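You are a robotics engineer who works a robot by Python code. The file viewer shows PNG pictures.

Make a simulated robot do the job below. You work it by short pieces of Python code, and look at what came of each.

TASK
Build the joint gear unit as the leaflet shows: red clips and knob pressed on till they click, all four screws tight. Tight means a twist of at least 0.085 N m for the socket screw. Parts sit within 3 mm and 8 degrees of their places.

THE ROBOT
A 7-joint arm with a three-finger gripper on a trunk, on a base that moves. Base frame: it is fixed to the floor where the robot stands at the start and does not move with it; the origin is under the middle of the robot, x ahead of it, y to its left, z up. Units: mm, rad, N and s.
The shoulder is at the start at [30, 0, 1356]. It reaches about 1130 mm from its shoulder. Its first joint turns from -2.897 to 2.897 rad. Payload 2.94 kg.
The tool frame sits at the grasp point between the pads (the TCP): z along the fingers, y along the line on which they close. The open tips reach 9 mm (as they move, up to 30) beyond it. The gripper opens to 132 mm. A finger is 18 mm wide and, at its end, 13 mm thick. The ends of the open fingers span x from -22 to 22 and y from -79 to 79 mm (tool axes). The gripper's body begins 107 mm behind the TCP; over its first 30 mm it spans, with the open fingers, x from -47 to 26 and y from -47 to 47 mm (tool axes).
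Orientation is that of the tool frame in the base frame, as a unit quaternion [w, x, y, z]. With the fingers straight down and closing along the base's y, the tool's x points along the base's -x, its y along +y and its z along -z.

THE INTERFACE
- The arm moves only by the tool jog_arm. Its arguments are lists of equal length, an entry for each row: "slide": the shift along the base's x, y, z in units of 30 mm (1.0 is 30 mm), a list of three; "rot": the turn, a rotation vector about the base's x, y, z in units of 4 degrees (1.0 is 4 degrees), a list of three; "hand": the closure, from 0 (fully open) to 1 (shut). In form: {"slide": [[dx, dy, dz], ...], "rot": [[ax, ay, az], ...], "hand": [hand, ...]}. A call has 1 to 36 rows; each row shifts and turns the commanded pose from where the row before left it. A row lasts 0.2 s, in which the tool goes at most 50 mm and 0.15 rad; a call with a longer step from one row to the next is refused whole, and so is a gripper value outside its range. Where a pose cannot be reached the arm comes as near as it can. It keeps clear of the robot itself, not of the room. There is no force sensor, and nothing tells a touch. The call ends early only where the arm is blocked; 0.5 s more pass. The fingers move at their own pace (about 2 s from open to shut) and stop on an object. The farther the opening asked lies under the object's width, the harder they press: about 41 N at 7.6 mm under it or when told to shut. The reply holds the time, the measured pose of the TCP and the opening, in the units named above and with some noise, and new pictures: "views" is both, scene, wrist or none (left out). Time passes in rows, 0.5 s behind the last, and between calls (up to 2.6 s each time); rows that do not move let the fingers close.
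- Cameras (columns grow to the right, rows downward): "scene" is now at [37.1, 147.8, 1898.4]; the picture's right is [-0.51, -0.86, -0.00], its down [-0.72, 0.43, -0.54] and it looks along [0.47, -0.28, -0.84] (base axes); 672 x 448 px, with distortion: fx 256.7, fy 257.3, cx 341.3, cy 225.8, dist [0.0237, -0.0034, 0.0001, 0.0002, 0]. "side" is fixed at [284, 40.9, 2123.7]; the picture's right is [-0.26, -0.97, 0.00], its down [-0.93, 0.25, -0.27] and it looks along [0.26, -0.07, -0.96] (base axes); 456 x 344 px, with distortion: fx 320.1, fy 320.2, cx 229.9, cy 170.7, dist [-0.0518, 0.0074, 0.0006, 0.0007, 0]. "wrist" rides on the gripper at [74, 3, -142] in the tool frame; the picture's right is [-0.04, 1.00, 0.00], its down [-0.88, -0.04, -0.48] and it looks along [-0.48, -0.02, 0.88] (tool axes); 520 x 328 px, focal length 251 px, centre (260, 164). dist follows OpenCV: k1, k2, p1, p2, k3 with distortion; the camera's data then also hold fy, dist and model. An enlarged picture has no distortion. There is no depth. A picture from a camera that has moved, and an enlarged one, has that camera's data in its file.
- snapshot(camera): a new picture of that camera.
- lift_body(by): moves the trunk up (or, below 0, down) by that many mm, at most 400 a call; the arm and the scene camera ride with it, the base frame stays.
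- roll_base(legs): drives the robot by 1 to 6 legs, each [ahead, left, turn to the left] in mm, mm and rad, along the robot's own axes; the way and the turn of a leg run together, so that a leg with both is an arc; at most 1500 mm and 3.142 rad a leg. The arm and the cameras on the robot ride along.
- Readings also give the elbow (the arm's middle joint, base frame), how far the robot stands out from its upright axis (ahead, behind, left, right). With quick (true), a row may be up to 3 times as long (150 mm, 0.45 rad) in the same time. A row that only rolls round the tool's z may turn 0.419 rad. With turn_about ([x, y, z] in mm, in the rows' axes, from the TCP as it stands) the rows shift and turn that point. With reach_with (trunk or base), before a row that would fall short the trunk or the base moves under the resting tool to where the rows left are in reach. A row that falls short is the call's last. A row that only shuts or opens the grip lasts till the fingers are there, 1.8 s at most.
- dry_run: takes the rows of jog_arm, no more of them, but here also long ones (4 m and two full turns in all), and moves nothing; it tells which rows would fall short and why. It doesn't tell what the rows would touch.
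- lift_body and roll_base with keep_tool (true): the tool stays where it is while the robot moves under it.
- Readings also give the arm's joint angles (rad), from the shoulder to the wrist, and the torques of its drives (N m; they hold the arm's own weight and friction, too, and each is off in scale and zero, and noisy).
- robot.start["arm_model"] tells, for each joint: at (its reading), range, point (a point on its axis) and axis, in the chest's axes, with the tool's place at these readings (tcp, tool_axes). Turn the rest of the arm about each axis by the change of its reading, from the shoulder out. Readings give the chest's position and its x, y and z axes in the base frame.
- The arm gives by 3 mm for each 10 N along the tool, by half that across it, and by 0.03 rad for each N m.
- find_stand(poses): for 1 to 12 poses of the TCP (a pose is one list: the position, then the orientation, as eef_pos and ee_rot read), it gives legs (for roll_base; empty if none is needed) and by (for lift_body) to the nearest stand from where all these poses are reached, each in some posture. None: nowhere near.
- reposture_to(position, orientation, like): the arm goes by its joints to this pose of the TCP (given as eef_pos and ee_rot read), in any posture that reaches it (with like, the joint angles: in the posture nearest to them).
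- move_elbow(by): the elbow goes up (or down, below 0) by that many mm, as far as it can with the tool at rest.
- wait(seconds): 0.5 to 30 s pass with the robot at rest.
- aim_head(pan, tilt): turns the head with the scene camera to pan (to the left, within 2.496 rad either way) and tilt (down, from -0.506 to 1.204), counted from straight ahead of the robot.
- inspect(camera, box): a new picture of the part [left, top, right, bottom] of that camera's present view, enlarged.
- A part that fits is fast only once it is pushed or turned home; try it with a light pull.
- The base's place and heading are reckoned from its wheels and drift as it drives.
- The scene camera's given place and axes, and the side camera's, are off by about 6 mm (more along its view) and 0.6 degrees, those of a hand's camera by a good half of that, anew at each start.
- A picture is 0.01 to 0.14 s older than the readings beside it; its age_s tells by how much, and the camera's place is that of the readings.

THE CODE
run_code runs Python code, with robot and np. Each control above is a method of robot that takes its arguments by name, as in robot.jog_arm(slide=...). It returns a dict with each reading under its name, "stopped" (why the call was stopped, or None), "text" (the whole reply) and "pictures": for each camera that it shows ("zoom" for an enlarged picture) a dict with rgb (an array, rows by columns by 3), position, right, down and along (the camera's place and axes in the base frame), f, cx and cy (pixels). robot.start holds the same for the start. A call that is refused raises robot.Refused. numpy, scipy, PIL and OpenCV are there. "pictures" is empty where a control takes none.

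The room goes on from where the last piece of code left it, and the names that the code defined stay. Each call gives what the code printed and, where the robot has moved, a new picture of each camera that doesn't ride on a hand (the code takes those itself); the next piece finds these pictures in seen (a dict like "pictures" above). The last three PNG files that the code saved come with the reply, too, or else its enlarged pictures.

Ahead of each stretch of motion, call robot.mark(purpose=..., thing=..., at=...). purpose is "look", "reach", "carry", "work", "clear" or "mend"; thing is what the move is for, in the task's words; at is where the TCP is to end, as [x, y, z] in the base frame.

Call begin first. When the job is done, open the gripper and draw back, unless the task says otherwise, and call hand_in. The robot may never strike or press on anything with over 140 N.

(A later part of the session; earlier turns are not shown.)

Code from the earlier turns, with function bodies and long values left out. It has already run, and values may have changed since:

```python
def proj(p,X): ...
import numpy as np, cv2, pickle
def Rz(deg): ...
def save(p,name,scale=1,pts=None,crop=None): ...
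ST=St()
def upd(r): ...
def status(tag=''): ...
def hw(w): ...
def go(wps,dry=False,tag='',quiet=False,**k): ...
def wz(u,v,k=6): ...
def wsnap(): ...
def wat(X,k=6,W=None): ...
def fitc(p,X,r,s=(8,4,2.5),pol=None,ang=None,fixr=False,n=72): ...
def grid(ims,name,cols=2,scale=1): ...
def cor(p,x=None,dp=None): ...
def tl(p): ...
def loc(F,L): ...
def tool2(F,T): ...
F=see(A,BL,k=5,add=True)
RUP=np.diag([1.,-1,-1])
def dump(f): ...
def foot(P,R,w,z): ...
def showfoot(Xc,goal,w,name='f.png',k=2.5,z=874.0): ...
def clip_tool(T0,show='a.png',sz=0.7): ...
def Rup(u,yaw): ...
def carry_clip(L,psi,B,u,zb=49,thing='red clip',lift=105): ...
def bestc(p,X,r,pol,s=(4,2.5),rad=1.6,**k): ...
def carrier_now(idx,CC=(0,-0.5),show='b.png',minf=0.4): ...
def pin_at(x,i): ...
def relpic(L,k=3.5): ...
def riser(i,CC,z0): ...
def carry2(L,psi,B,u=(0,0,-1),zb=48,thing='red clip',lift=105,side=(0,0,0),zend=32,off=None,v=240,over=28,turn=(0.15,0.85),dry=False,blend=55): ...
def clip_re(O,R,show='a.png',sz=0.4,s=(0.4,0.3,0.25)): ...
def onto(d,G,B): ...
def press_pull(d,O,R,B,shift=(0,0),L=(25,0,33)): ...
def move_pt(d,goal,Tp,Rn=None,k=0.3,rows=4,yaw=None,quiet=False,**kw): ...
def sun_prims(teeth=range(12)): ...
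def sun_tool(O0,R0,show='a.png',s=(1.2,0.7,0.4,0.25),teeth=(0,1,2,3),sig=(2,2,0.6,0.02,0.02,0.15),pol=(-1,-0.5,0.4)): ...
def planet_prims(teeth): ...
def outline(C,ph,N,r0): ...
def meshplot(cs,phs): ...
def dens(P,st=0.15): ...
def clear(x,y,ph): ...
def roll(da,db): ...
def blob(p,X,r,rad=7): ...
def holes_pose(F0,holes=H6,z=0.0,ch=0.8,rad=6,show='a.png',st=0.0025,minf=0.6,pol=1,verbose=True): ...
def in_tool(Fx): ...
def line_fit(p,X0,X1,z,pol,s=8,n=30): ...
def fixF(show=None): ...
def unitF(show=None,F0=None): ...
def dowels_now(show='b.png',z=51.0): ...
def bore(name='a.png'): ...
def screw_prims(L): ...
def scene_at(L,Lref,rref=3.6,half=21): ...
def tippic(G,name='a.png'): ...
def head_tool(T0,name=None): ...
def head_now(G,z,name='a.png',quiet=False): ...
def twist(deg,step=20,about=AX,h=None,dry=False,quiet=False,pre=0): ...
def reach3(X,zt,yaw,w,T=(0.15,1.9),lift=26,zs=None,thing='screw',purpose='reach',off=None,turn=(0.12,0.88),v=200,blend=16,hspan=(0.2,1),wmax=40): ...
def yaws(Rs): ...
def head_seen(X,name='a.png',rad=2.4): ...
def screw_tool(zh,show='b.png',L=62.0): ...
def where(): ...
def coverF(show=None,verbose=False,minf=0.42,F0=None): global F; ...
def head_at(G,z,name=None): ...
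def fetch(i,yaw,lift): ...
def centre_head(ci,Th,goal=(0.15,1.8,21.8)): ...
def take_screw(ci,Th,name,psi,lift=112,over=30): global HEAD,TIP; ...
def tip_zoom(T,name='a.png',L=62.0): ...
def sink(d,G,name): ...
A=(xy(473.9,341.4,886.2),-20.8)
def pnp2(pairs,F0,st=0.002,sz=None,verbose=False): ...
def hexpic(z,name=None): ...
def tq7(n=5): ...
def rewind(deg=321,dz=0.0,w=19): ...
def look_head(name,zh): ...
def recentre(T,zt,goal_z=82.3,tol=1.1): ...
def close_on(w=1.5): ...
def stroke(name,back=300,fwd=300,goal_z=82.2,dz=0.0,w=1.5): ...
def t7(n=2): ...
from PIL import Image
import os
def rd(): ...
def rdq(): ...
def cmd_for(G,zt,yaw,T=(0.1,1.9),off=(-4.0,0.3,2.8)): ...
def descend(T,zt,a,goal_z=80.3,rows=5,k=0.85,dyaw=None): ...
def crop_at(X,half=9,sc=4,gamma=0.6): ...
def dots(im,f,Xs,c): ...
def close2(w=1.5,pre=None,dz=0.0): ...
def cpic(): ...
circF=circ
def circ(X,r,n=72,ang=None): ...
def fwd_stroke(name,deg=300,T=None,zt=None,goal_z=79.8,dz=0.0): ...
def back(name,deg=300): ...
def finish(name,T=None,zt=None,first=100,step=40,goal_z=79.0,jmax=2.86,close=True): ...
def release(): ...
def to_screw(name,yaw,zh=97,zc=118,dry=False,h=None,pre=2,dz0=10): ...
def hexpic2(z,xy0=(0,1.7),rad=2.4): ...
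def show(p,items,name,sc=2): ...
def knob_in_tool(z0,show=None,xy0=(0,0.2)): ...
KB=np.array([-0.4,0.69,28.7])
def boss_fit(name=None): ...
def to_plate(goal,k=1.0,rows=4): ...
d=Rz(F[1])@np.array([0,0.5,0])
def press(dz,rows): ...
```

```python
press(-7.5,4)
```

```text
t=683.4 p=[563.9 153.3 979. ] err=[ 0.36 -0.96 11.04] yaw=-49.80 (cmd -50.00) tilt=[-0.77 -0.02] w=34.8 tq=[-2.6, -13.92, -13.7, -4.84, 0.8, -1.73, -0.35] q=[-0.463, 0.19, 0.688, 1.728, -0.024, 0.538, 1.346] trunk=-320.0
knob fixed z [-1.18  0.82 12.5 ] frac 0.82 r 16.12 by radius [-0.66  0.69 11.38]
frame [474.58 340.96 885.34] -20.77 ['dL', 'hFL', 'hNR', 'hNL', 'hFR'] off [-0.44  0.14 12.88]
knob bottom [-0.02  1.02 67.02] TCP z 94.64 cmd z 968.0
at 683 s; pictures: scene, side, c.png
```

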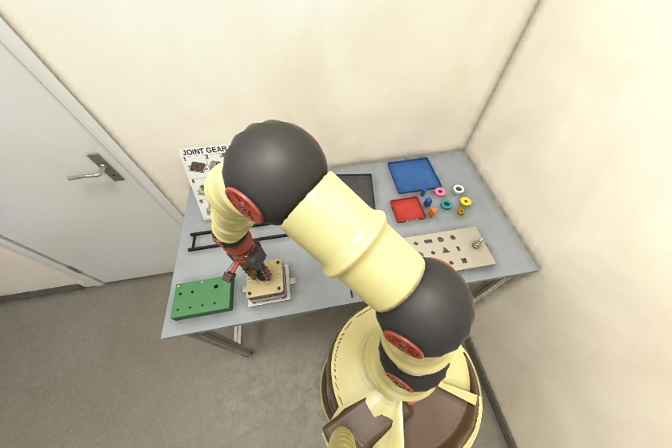

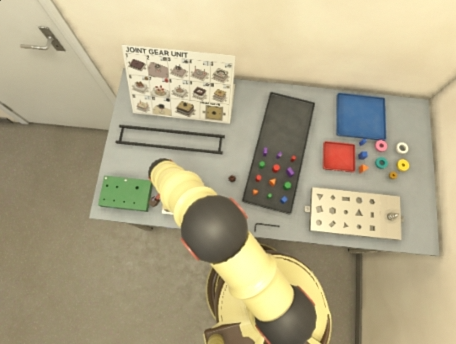

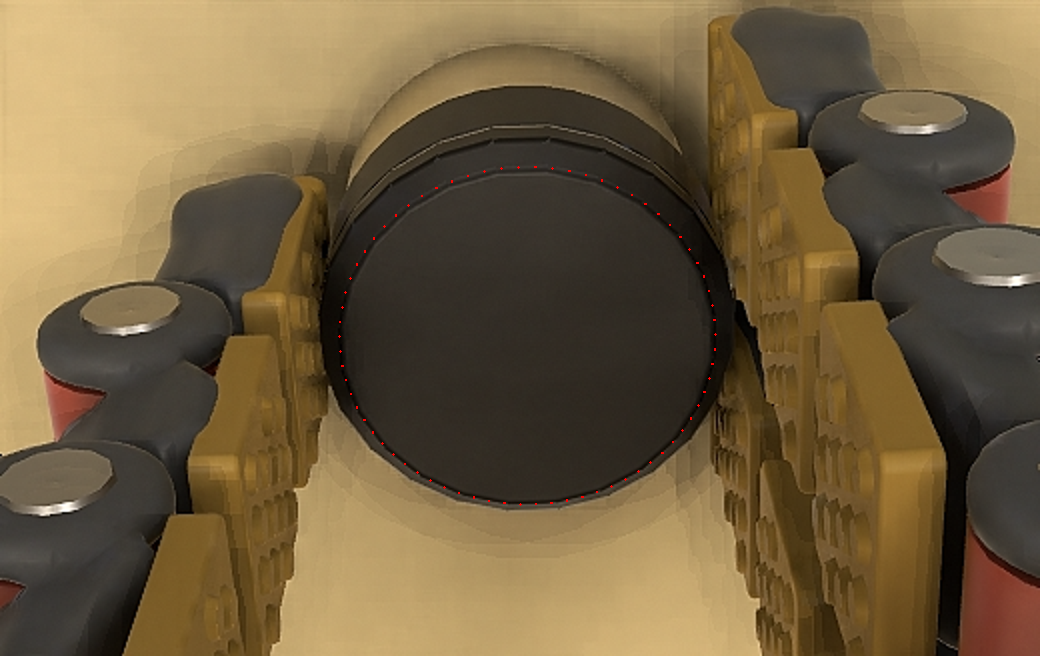

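View /tmp/sun.png

```text
The path /tmp/sun.png does not exist. Please provide a valid path.
```

```python
print(os.getcwd())
r=robot.inspect(camera='scene',box=[247,264,283,288]); Image.fromarray(r['pictures']['zoom']['rgb']).resize((1008,672),Image.LANCZOS).save('b.png')
r=robot.inspect(camera='side',box=[166,76,194,100]); Image.fromarray(r['pictures']['zoom']['rgb']).resize((912,782),Image.LANCZOS).save('l1.png')
Image.open('sun.png').save('l2.png')
```

```text
/workdir/runs/start0
at 683 s; pictures: b.png, l1.png, l2.png
```

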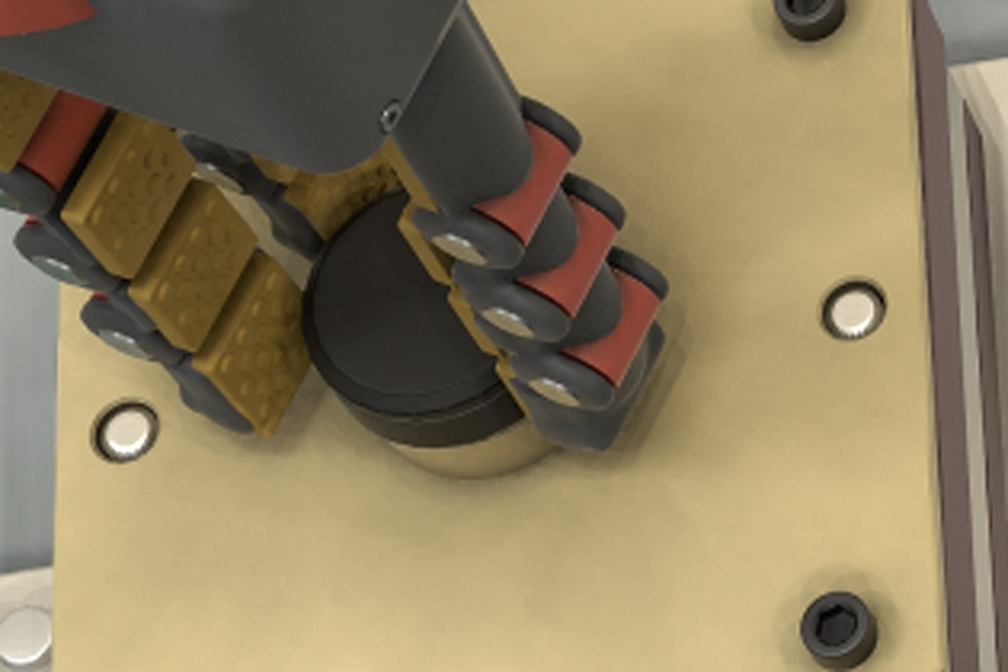

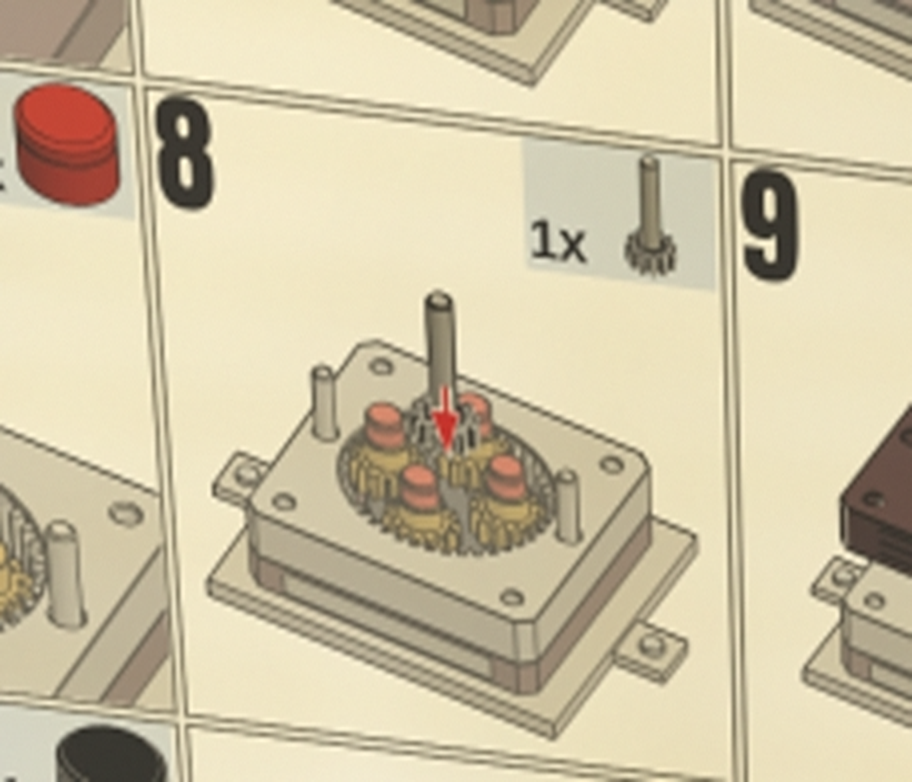

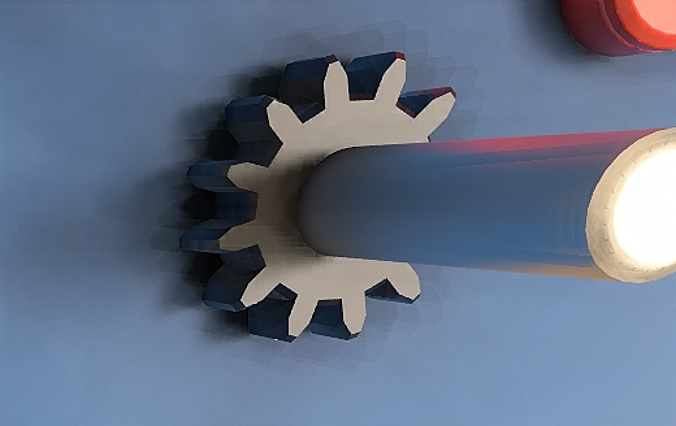

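```python
sc0=robot.inspect(camera='scene',box=[254,271,272,283])['pictures']['zoom']
press(-5,3)
sc1=robot.inspect(camera='scene',box=[254,271,272,283])['pictures']['zoom']
def br(p): 
    I=p['rgb'].astype(float)/255; return Image.fromarray((255*np.clip(I*1.2,0,1)**0.6).astype(np.uint8))
grid([br(sc0),br(sc1)],'g.png',2,1.1)
```

```text
t=684.2 p=[563.1 152.9 978. ] err=[-0.44 -1.36 15.04] yaw=-49.80 (cmd -50.00) tilt=[-0.93  0.18] w=34.8 tq=[-2.53, -12.35, -12.65, -5.08, 0.74, -2.67, -0.33] q=[-0.463, 0.197, 0.689, 1.723, -0.026, 0.538, 1.346] trunk=-320.0
knob fixed z [-2.57  1.04 12.5 ] frac 0.47 r 16.07 by radius [-2.28  0.98 11.83]
frame [474.1  340.62 886.14] -20.77 ['dL', 'hFL', 'hNR', 'hNL', 'hFR'] off [-0.47  0.07 15.34]
knob bottom [ 1.53  0.3  64.04] TCP z 92.10 cmd z 963.0
at 684 s; pictures: scene, side, c.png, g.png
```

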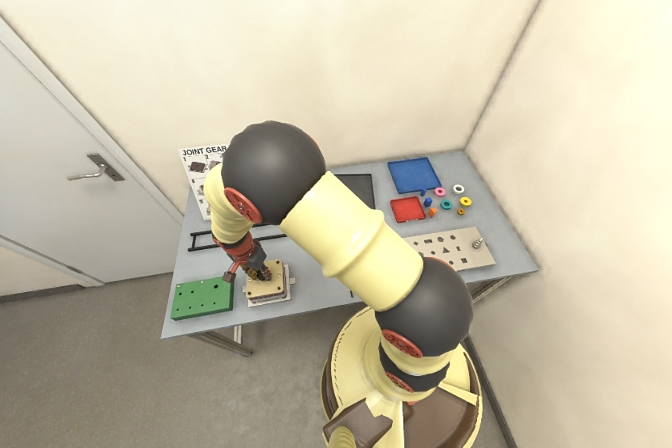

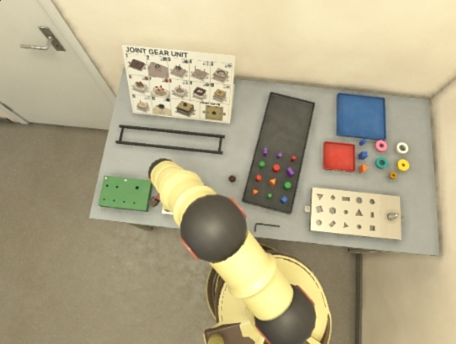

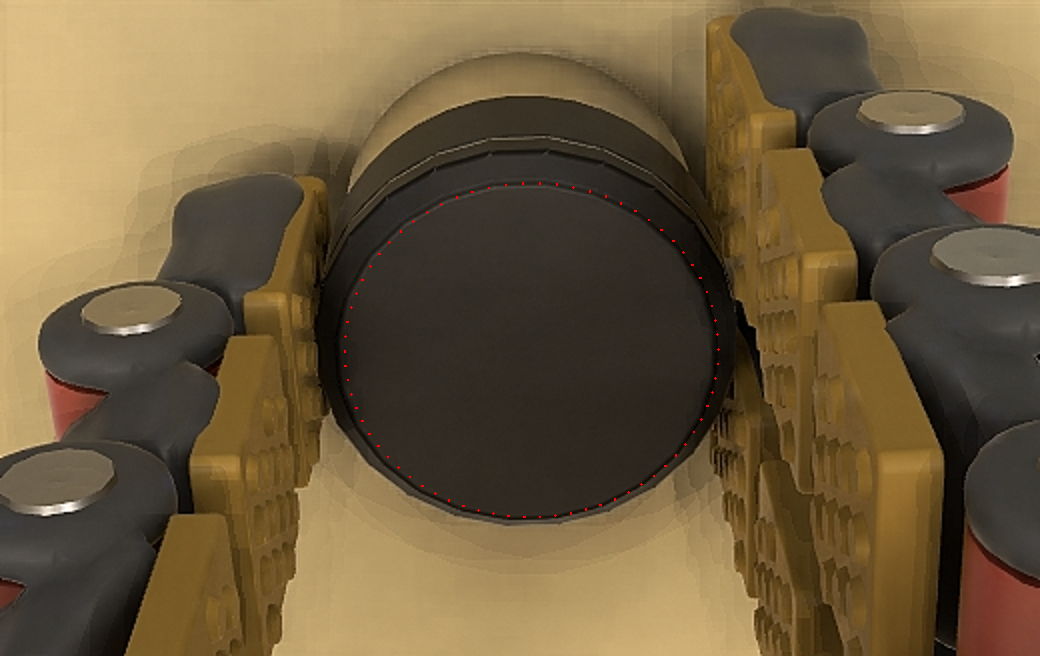

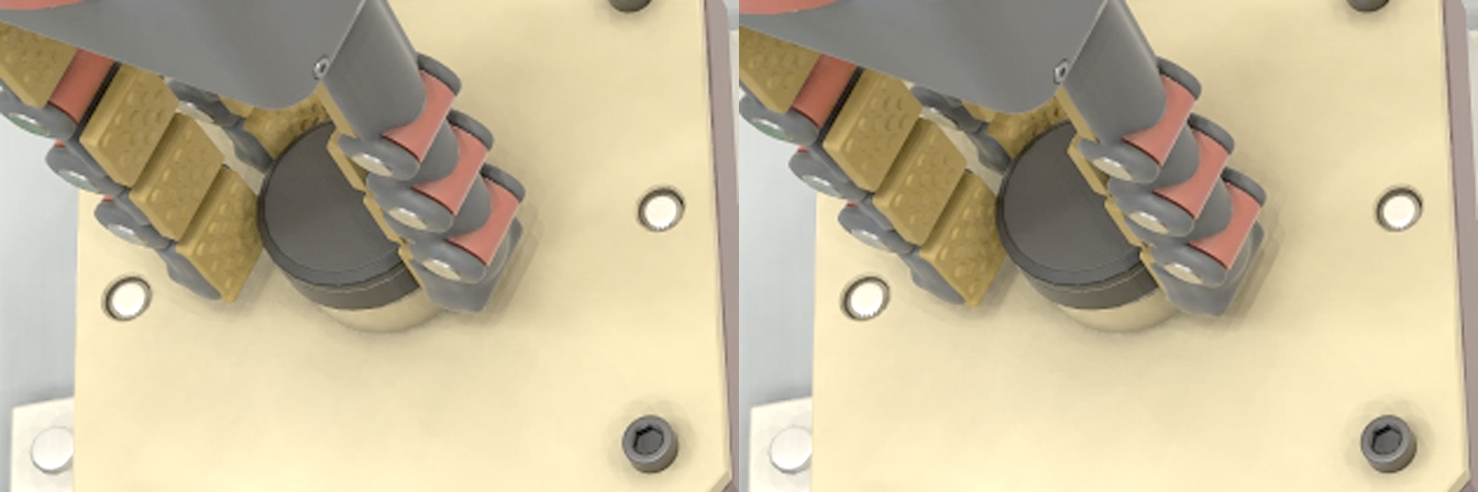

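```python
def knob2(z0,x0=-0.5,name=None):
    W_=tl(wsnap())
    p=tl(wz(*proj(W_,np.array([x0,0.7,z0]))[0],4)); q=dict(p)
    for key in ('position','right','down','along'): q[key]=RUP@p[key]
    best=None
    for dz in (-3,-1.5,0,1.5):
        c=bestc(q,RUP@np.array([x0,0.7,z0+dz]),16,1,rad=2,s=(3,2))
        c2=fitc(q,c['X'],16,s=(2.5,),pol=1); c2=fitc(q,c2['X'],c2['r'],s=(2,),pol=1)
        if best is None or c2['frac']>best['frac']: best=c2
    X=q['position']+(best['X']-q['position'])*16/best['r']
    if name: save(q,name,2,pts=[(proj(q,circ(best['X'],best['r'])),'red')])
    T=RUP@X; print('knob top in tool',T.round(2),'frac %.2f'%best['frac'],'top in plate',tool2(F,T).round(2))
    return T
coverF(); knob2(9.5)
go([ST.C+np.array([0,0,16.5])],R=ST.CR,minrows=5,v=25)
coverF(); Tk2=knob2(9.5,name='c.png'); print('TCP z %.2f'%tool2(F,(0,0,0))[2])
sc2=robot.inspect(camera='scene',box=[254,271,272,283])['pictures']['zoom']
grid([br(sc1),br(sc2)],'g.png',2,1.1)
```

```text
frame [474.1  340.62 886.14] -20.77 ['dL', 'hFL', 'hNR', 'hNL', 'hFR'] off [-0.47  0.07 15.34]
knob top in tool [-0.61  0.55  8.57] frac 0.90 top in plate [-0.21  1.04 83.53]
 t=685.7 p=[562.1 153.6 980.5] err=[-1.44 -0.66  1.04] yaw=-49.80 (cmd -50.00) tilt=[-0.4  -0.32] w=34.8 tq=[-2.33, -26.1, -23.1, -8.6, 0.55, 0.07, -0.28] q=[-0.461, 0.175, 0.693, 1.744, -0.019, 0.527, 1.337] trunk=-320.0
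frame [473.66 341.08 886.39] -20.84 ['dL', 'hFL', 'hNR', 'hNL', 'hFR'] off [-1.32  0.06  1.09]
knob top in tool [-0.6   0.58  8.52] frac 0.90 top in plate [-0.77  0.53 85.83]
TCP z 94.35
at 686 s; pictures: scene, side, c.png, g.png
```

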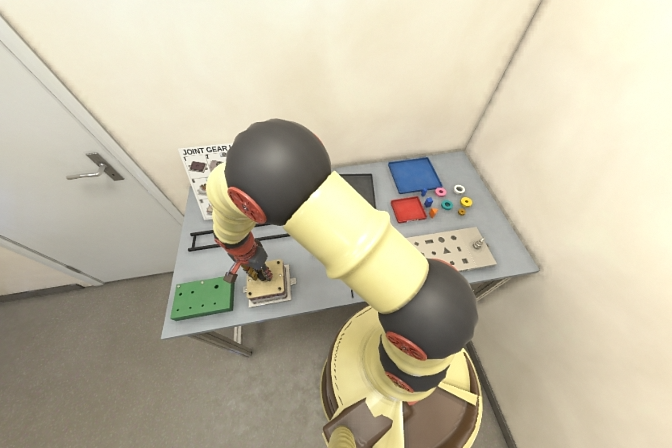

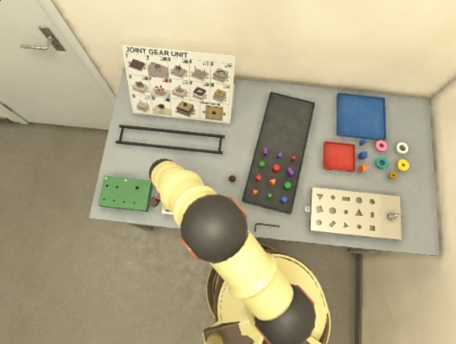

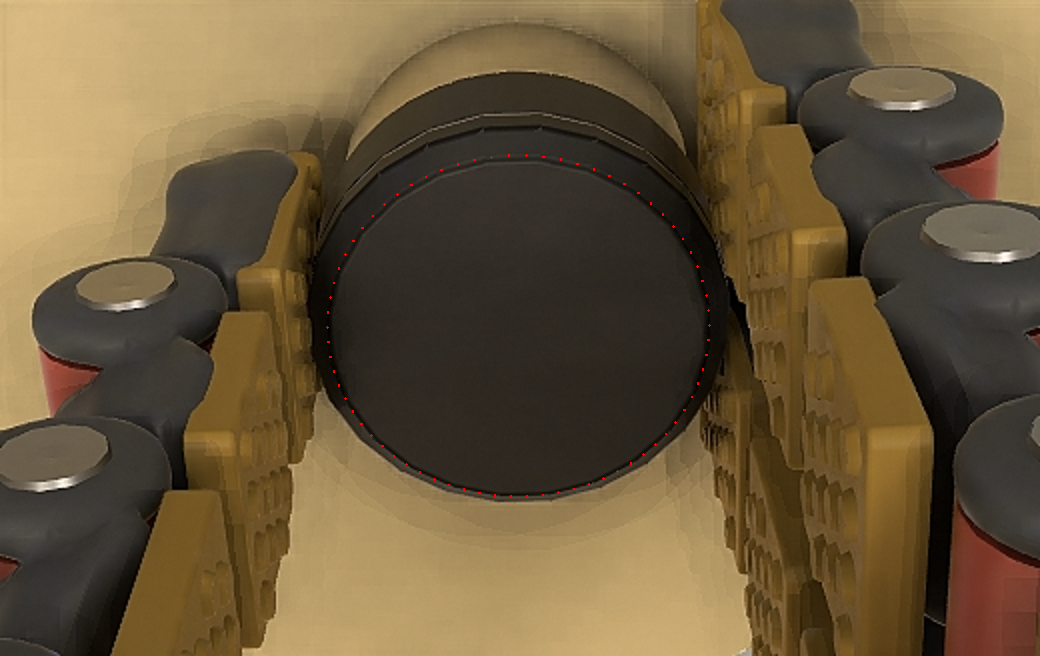

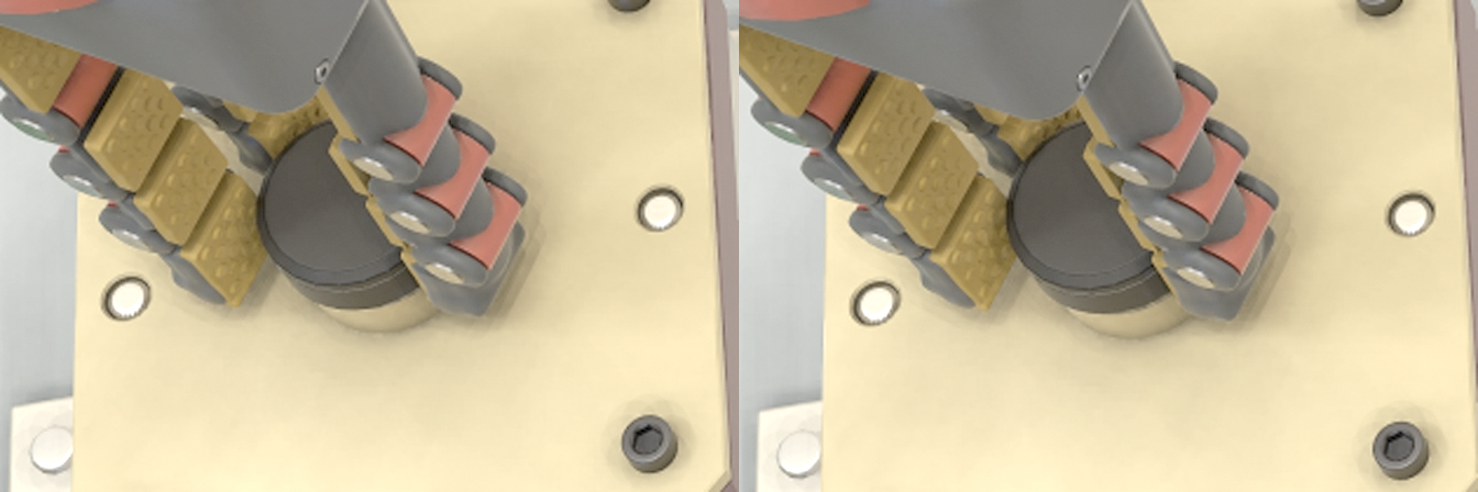

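```python
AM=robot.start['arm_model']
print(AM if len(str(AM))<1800 else str(AM)[:1800])
```

```text
{'at': [1.13289, 0.16005, 0.59708, 1.72264, 0.00052, 0.65991, -1.13342], 'range': [[-2.86234, 2.86234], [-1.46608, 2.05949], [-0.45379, 1.65806], [0.03491, 2.56563], [-2.86234, 2.86234], [-2.00713, 2.00713], [-3.00197, 3.00197]], 'point': [[27.5, 3.0, -176.9], [27.1, 3.4, 1.1], [41.7, -28.3, 222.0], [119.4, -194.4, 356.5], [167.9, -297.9, 278.2], [241.5, -454.6, 57.3], [241.7, -454.9, -12.7]], 'axis': [[0.0021, -0.0025, -1.0], [0.9057, 0.424, 0.0009], [0.9057, 0.424, 0.0009], [0.9057, 0.424, 0.0009], [0.2622, -0.5586, -0.7869], [0.9058, 0.4236, 0.0012], [0.0032, -0.0041, -1.0]], 'slides': [False, False, False, False, False, False, False], 'tcp': [242.4, -455.7, -210.7], 'tool_axes': [[-1.0, 0.0, -0.0032], [0.0, 1.0, -0.0041], [0.0032, -0.0041, -1.0]]}
at 686 s; pictures: none, as the robot has not moved
```

```python
from scipy.spatial.transform import Rotation as Rot_
def fk(q):
    pts=np.array(AM['point'],float); ax=np.array(AM['axis'],float); tcp=np.array(AM['tcp'],float); dq=np.array(q)-np.array(AM['at'])
    for i in range(7):
        R=Rot_.from_rotvec(ax[i]/np.linalg.norm(ax[i])*dq[i]).as_matrix(); o=pts[i].copy()
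        pts[i+1:]=(pts[i+1:]-o)@R.T+o; ax[i+1:]=ax[i+1:]@R.T; tcp=R@(tcp-o)+o
    return pts,ax,tcp
def force(q,tq,tq0,dz=-20):
    pts,ax,tcp=fk(q); X=tcp+np.array([0,0,dz])
    J=np.array([np.cross(ax[i],(X-pts[i])/1000) for i in range(6)])
    w=1/np.array([.6,.7,.6,.5,.15,.15])
    Fv,*_=np.linalg.lstsq(J*w[:,None],(np.array(tq[:6])-np.array(tq0[:6]))*w,rcond=None)
    return Fv.round(1)
tq0=np.mean([[-1.0,-26.16,-21.95,-8.04,0.05,-0.06],[-0.85,-25.86,-21.66,-7.94,-0.02,-0.1],[-1.4,-25.82,-22.11,-7.92,-0.06,0.06]],0)+np.array([0,-0.3,0,0,0,0])
q=[-0.463,0.19,0.688,1.728,-0.024,0.538,1.346]
for nm,tq in [('10N',[-2.66,-21.38,-18.73,-6.87,0.33,-0.54]),('2nd',[-2.6,-13.92,-13.7,-4.84,0.8,-1.73]),('3rd',[-2.53,-12.35,-12.65,-5.08,0.74,-2.67]),('pull',[-2.33,-26.1,-23.1,-8.6,0.55,0.07])]:
    print(nm,force(q,tq,tq0))
```

```text
10N [ 0.5  3.1 -9.9]
2nd [  3.3   6.5 -27. ]
3rd [  6.2   7.6 -32.8]
pull [-1.6  2.9  1.7]
at 686 s; pictures: none, as the robot has not moved
```

```python
robot.mark(purpose='work',thing='knob',at=[float(x) for x in loc(A,(0,0,109))])
sl=[[0,0,-2.0/30],[0,0,-2.0/30],[0,0,0]]+[[0,0,z/30] for z in (3,7,9,5)]
hs=[float(ST.H)]*2+[float(hw(44))]*5
r=robot.jog_arm(slide=sl,rot=[[0,0,0]]*7,hand=hs); upd(r); ST.C=ST.C+np.array([0,0,20.0]); ST.H=hw(44); status()
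coverF(); zt=tool2(F,(0,0,0))[2]; print('TCP',tool2(F,(0,0,0)).round(2))
T_a=knob2(zt-83.3+0.7,name='c.png')
sc3=robot.inspect(camera='scene',box=[254,271,272,283])['pictures']['zoom']; br(sc3).save('b.png')
```

```text
t=688.0 p=[ 561.1  153.7 1000.6] err=[-2.44 -0.56  1.14] yaw=-49.80 (cmd -50.00) tilt=[-0.31  0.14] w=43.6 tq=[-0.64, -24.61, -21.97, -8.23, 0.01, 0.1, -0.37] q=[-0.457, 0.147, 0.672, 1.752, -0.005, 0.569, 1.321] trunk=-320.0
frame [473.59 340.32 885.74] -20.82 ['dL', 'hNR', 'hNL', 'hFR'] off [-1.12  0.74  2.13]
TCP [ -1.98   0.98 115.39]
knob top in tool [-1.19  0.43 31.08] frac 1.00 top in plate [-0.75  0.65 84.31]
at 688 s; pictures: scene, side, c.png, b.png
```

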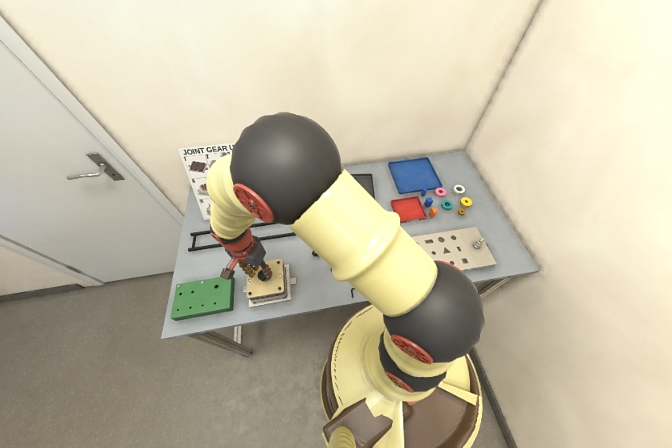

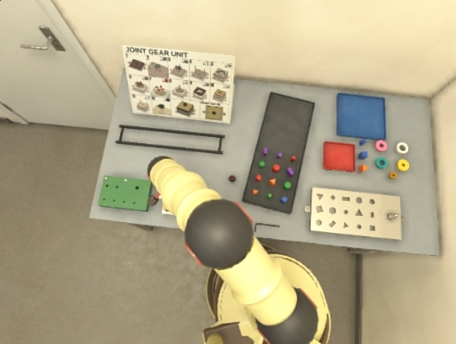

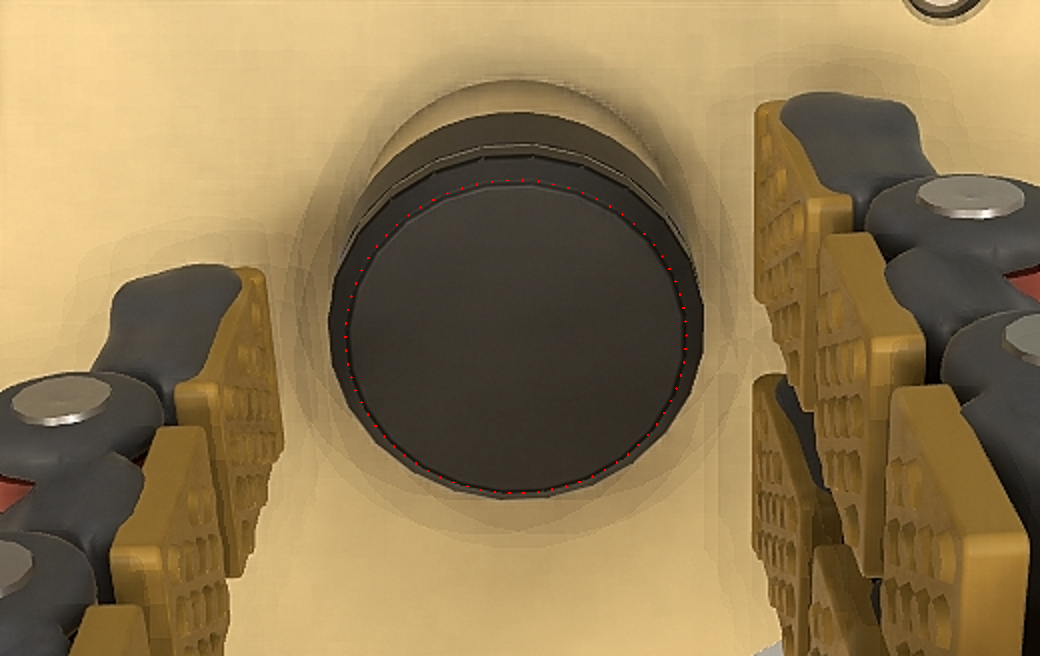

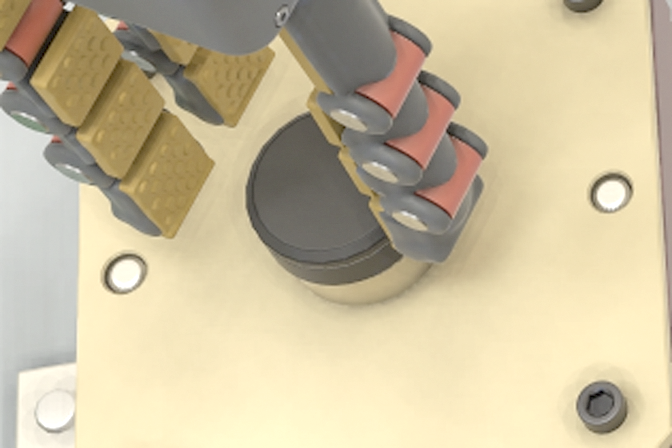

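```python
d=Rz(F[1])@np.array([0.8,-0.3,0])
sl=[[0,0,0]]+[list((d*k+np.array([0,0,z]))/30) for k,z in ((0.6,-2),(0.4,-3.5),(0,-3.5),(0,-3.5),(0,-2.5))]
r=robot.jog_arm(slide=sl,rot=[[0,0,0]]*6,hand=[1.0]*6); upd(r); ST.C=ST.C+d+np.array([0,0,-15.0]); ST.H=1.0; status()
print(force(r['joint angles'],r['joint torques'],tq0+np.array([0,0.5,0,0,0,0])))
coverF(); print('TCP',tool2(F,(0,0,0)).round(2))
p=tl(wz(260,140,4)); save(p,'c.png',2)
sc4=robot.inspect(camera='scene',box=[254,271,272,283])['pictures']['zoom']; grid([br(sc3),br(sc4)],'g.png',2,1.1)
```

```text
t=690.3 p=[562.6 151.5 993.2] err=[-1.58 -2.19  8.74] yaw=-49.80 (cmd -50.00) tilt=[0. 0.] w=0.0 tq=[-1.09, -17.42, -17.01, -6.03, 0.16, -0.9, -0.33] q=[-0.452, 0.162, 0.679, 1.744, 0.002, 0.553, 1.309] trunk=-320.0
[  2.7   2.  -16.5]
frame [473.75 340.68 886.1 ] -20.72 ['dL', 'dR', 'hFL', 'hNR', 'hNL'] off [-2.17 -0.36  9.  ]
TCP [ -1.13  -0.84 107.25]
at 690 s; pictures: scene, side, c.png, g.png
```

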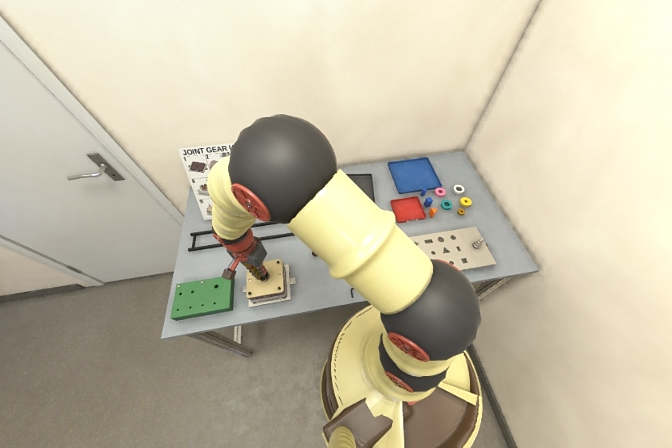

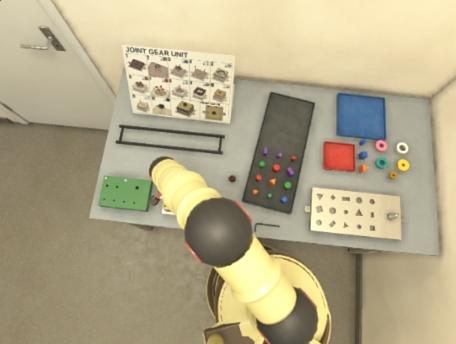

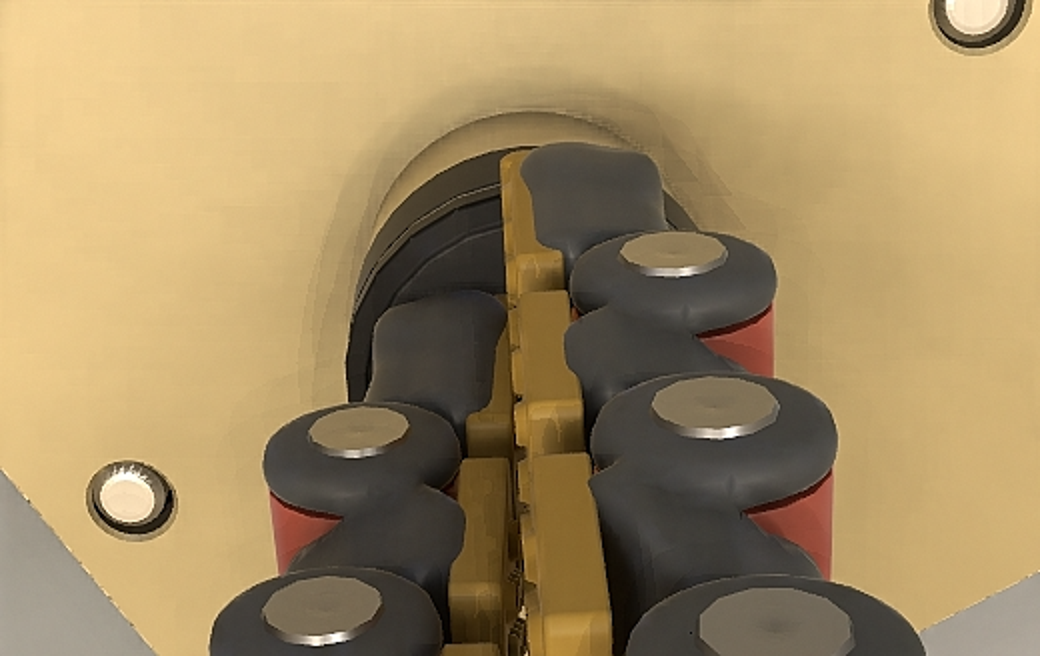

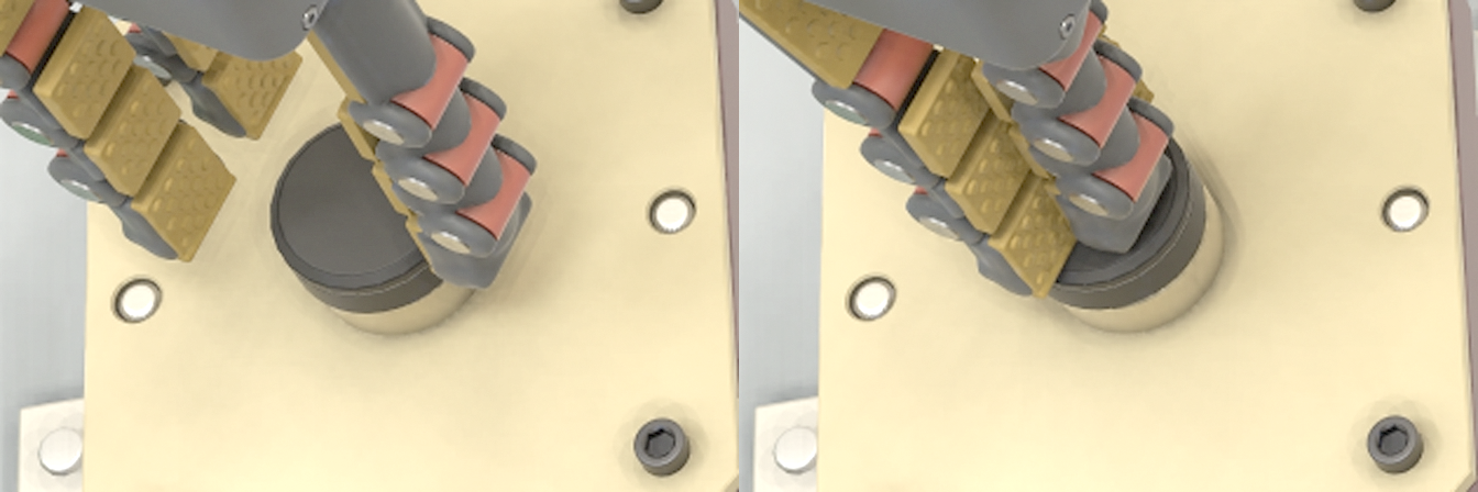

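```python
sl=[[0,0,z/30] for z in (-2.5,-4,-4,-3.5)]
r=robot.jog_arm(slide=sl,rot=[[0,0,0]]*4,hand=[1.0]*4); upd(r); ST.C=ST.C+np.array([0,0,-14.0]); status(); print(r['stopped'])
print(force(r['joint angles'],r['joint torques'],tq0+np.array([0,0.5,0,0,0,0])))
coverF(); print('TCP',tool2(F,(0,0,0)).round(2))
p=tl(wz(260,140,4)); save(p,'c.png',2)
sc5=robot.inspect(camera='scene',box=[254,271,272,283])['pictures']['zoom']; grid([br(sc4),br(sc5)],'g.png',2,1.1)
```

```text
t=691.4 p=[563.  151.6 993. ] err=[-1.18 -2.09 22.54] yaw=-49.69 (cmd -50.00) tilt=[0. 0.] w=0.0 tq=[-1.86, -3.86, -5.69, -2.32, 0.49, -3.35, -0.34] q=[-0.452, 0.176, 0.677, 1.73, 0.0, 0.557, 1.311] trunk=-320.0
None
[  9.5   7.3 -50.2]
frame [474.12 340.2  886.59] -20.71 ['dL', 'dR', 'hFL', 'hNR', 'hNL'] off [-1.73 -0.41 22.82]
TCP [ -0.78  -0.56 107.07]
at 691 s; pictures: scene, side, c.png, g.png
```

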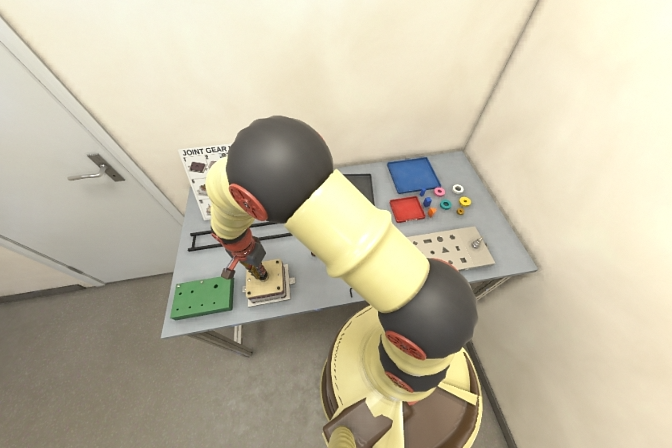

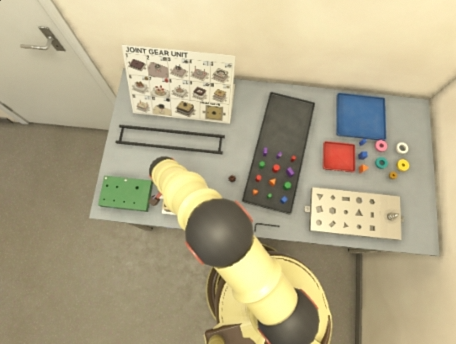

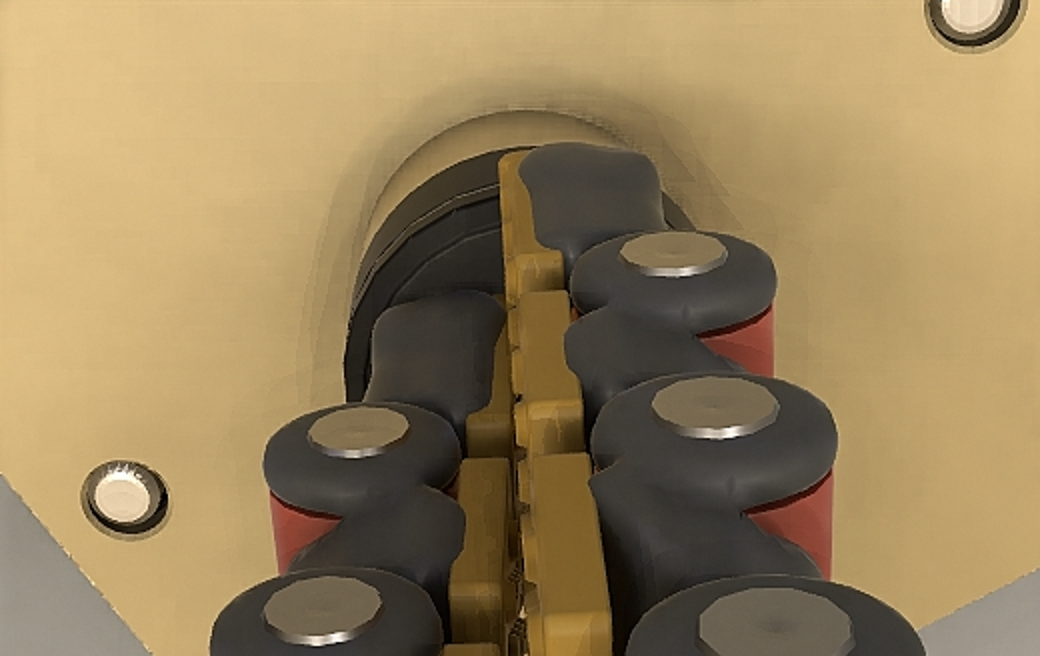

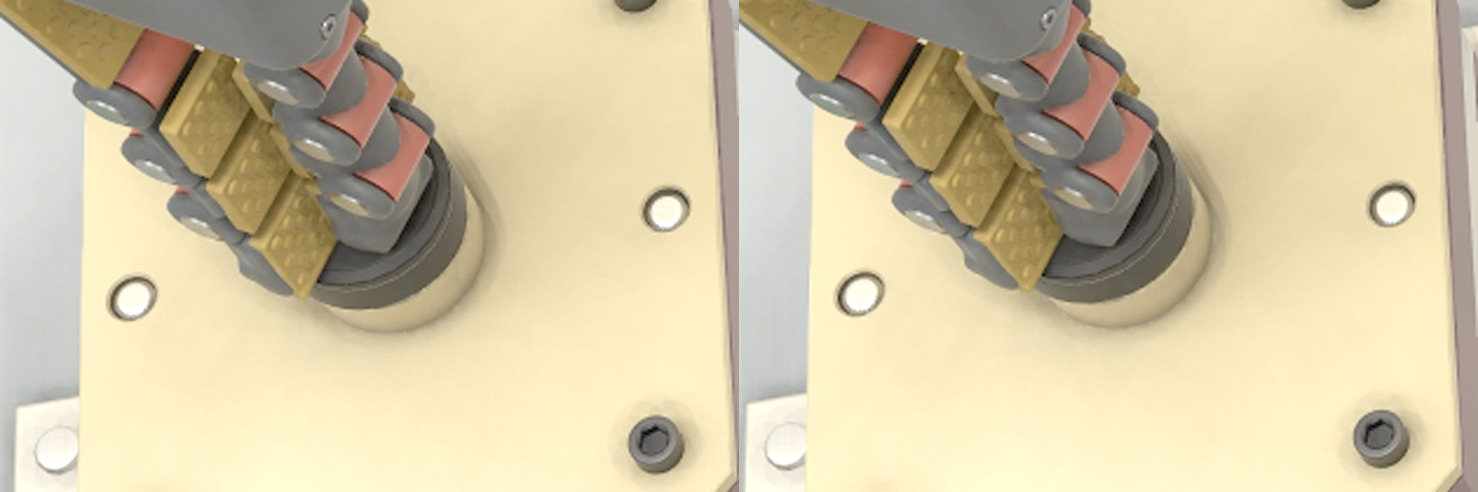

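```python
p=cor(wat(loc(F,(0,0,76))+ST.CR@np.array([10,-6,0]),6))
I=p['rgb'].astype(float)/255; q=dict(p); q['rgb']=(255*np.clip(I*1.4,0,1)**0.6).astype(np.uint8)
G=(-0.3,0.3)
save(q,'c.png',2,pts=[(proj(p,circF(G,83.3,16,90)),'red'),(proj(p,circF(G,81.3,18,90)),'yellow'),(proj(p,circF(G,67.3,18,90)),'cyan'),(proj(p,circF((0,0),52,16.8,90)),'lime')])
r=robot.inspect(camera='scene',box=[243,191,267,213]); Image.fromarray(r['pictures']['zoom']['rgb']).resize((1008,924),Image.LANCZOS).save('l1.png'); print(r['pictures']['zoom']['rgb'].shape)
r=robot.inspect(camera='scene',box=[222,198,246,220]); Image.fromarray(r['pictures']['zoom']['rgb']).resize((1008,924),Image.LANCZOS).save('l2.png')
```

```text
(448, 672, 3)
at 691 s; pictures: c.png, l1.png, l2.png
```

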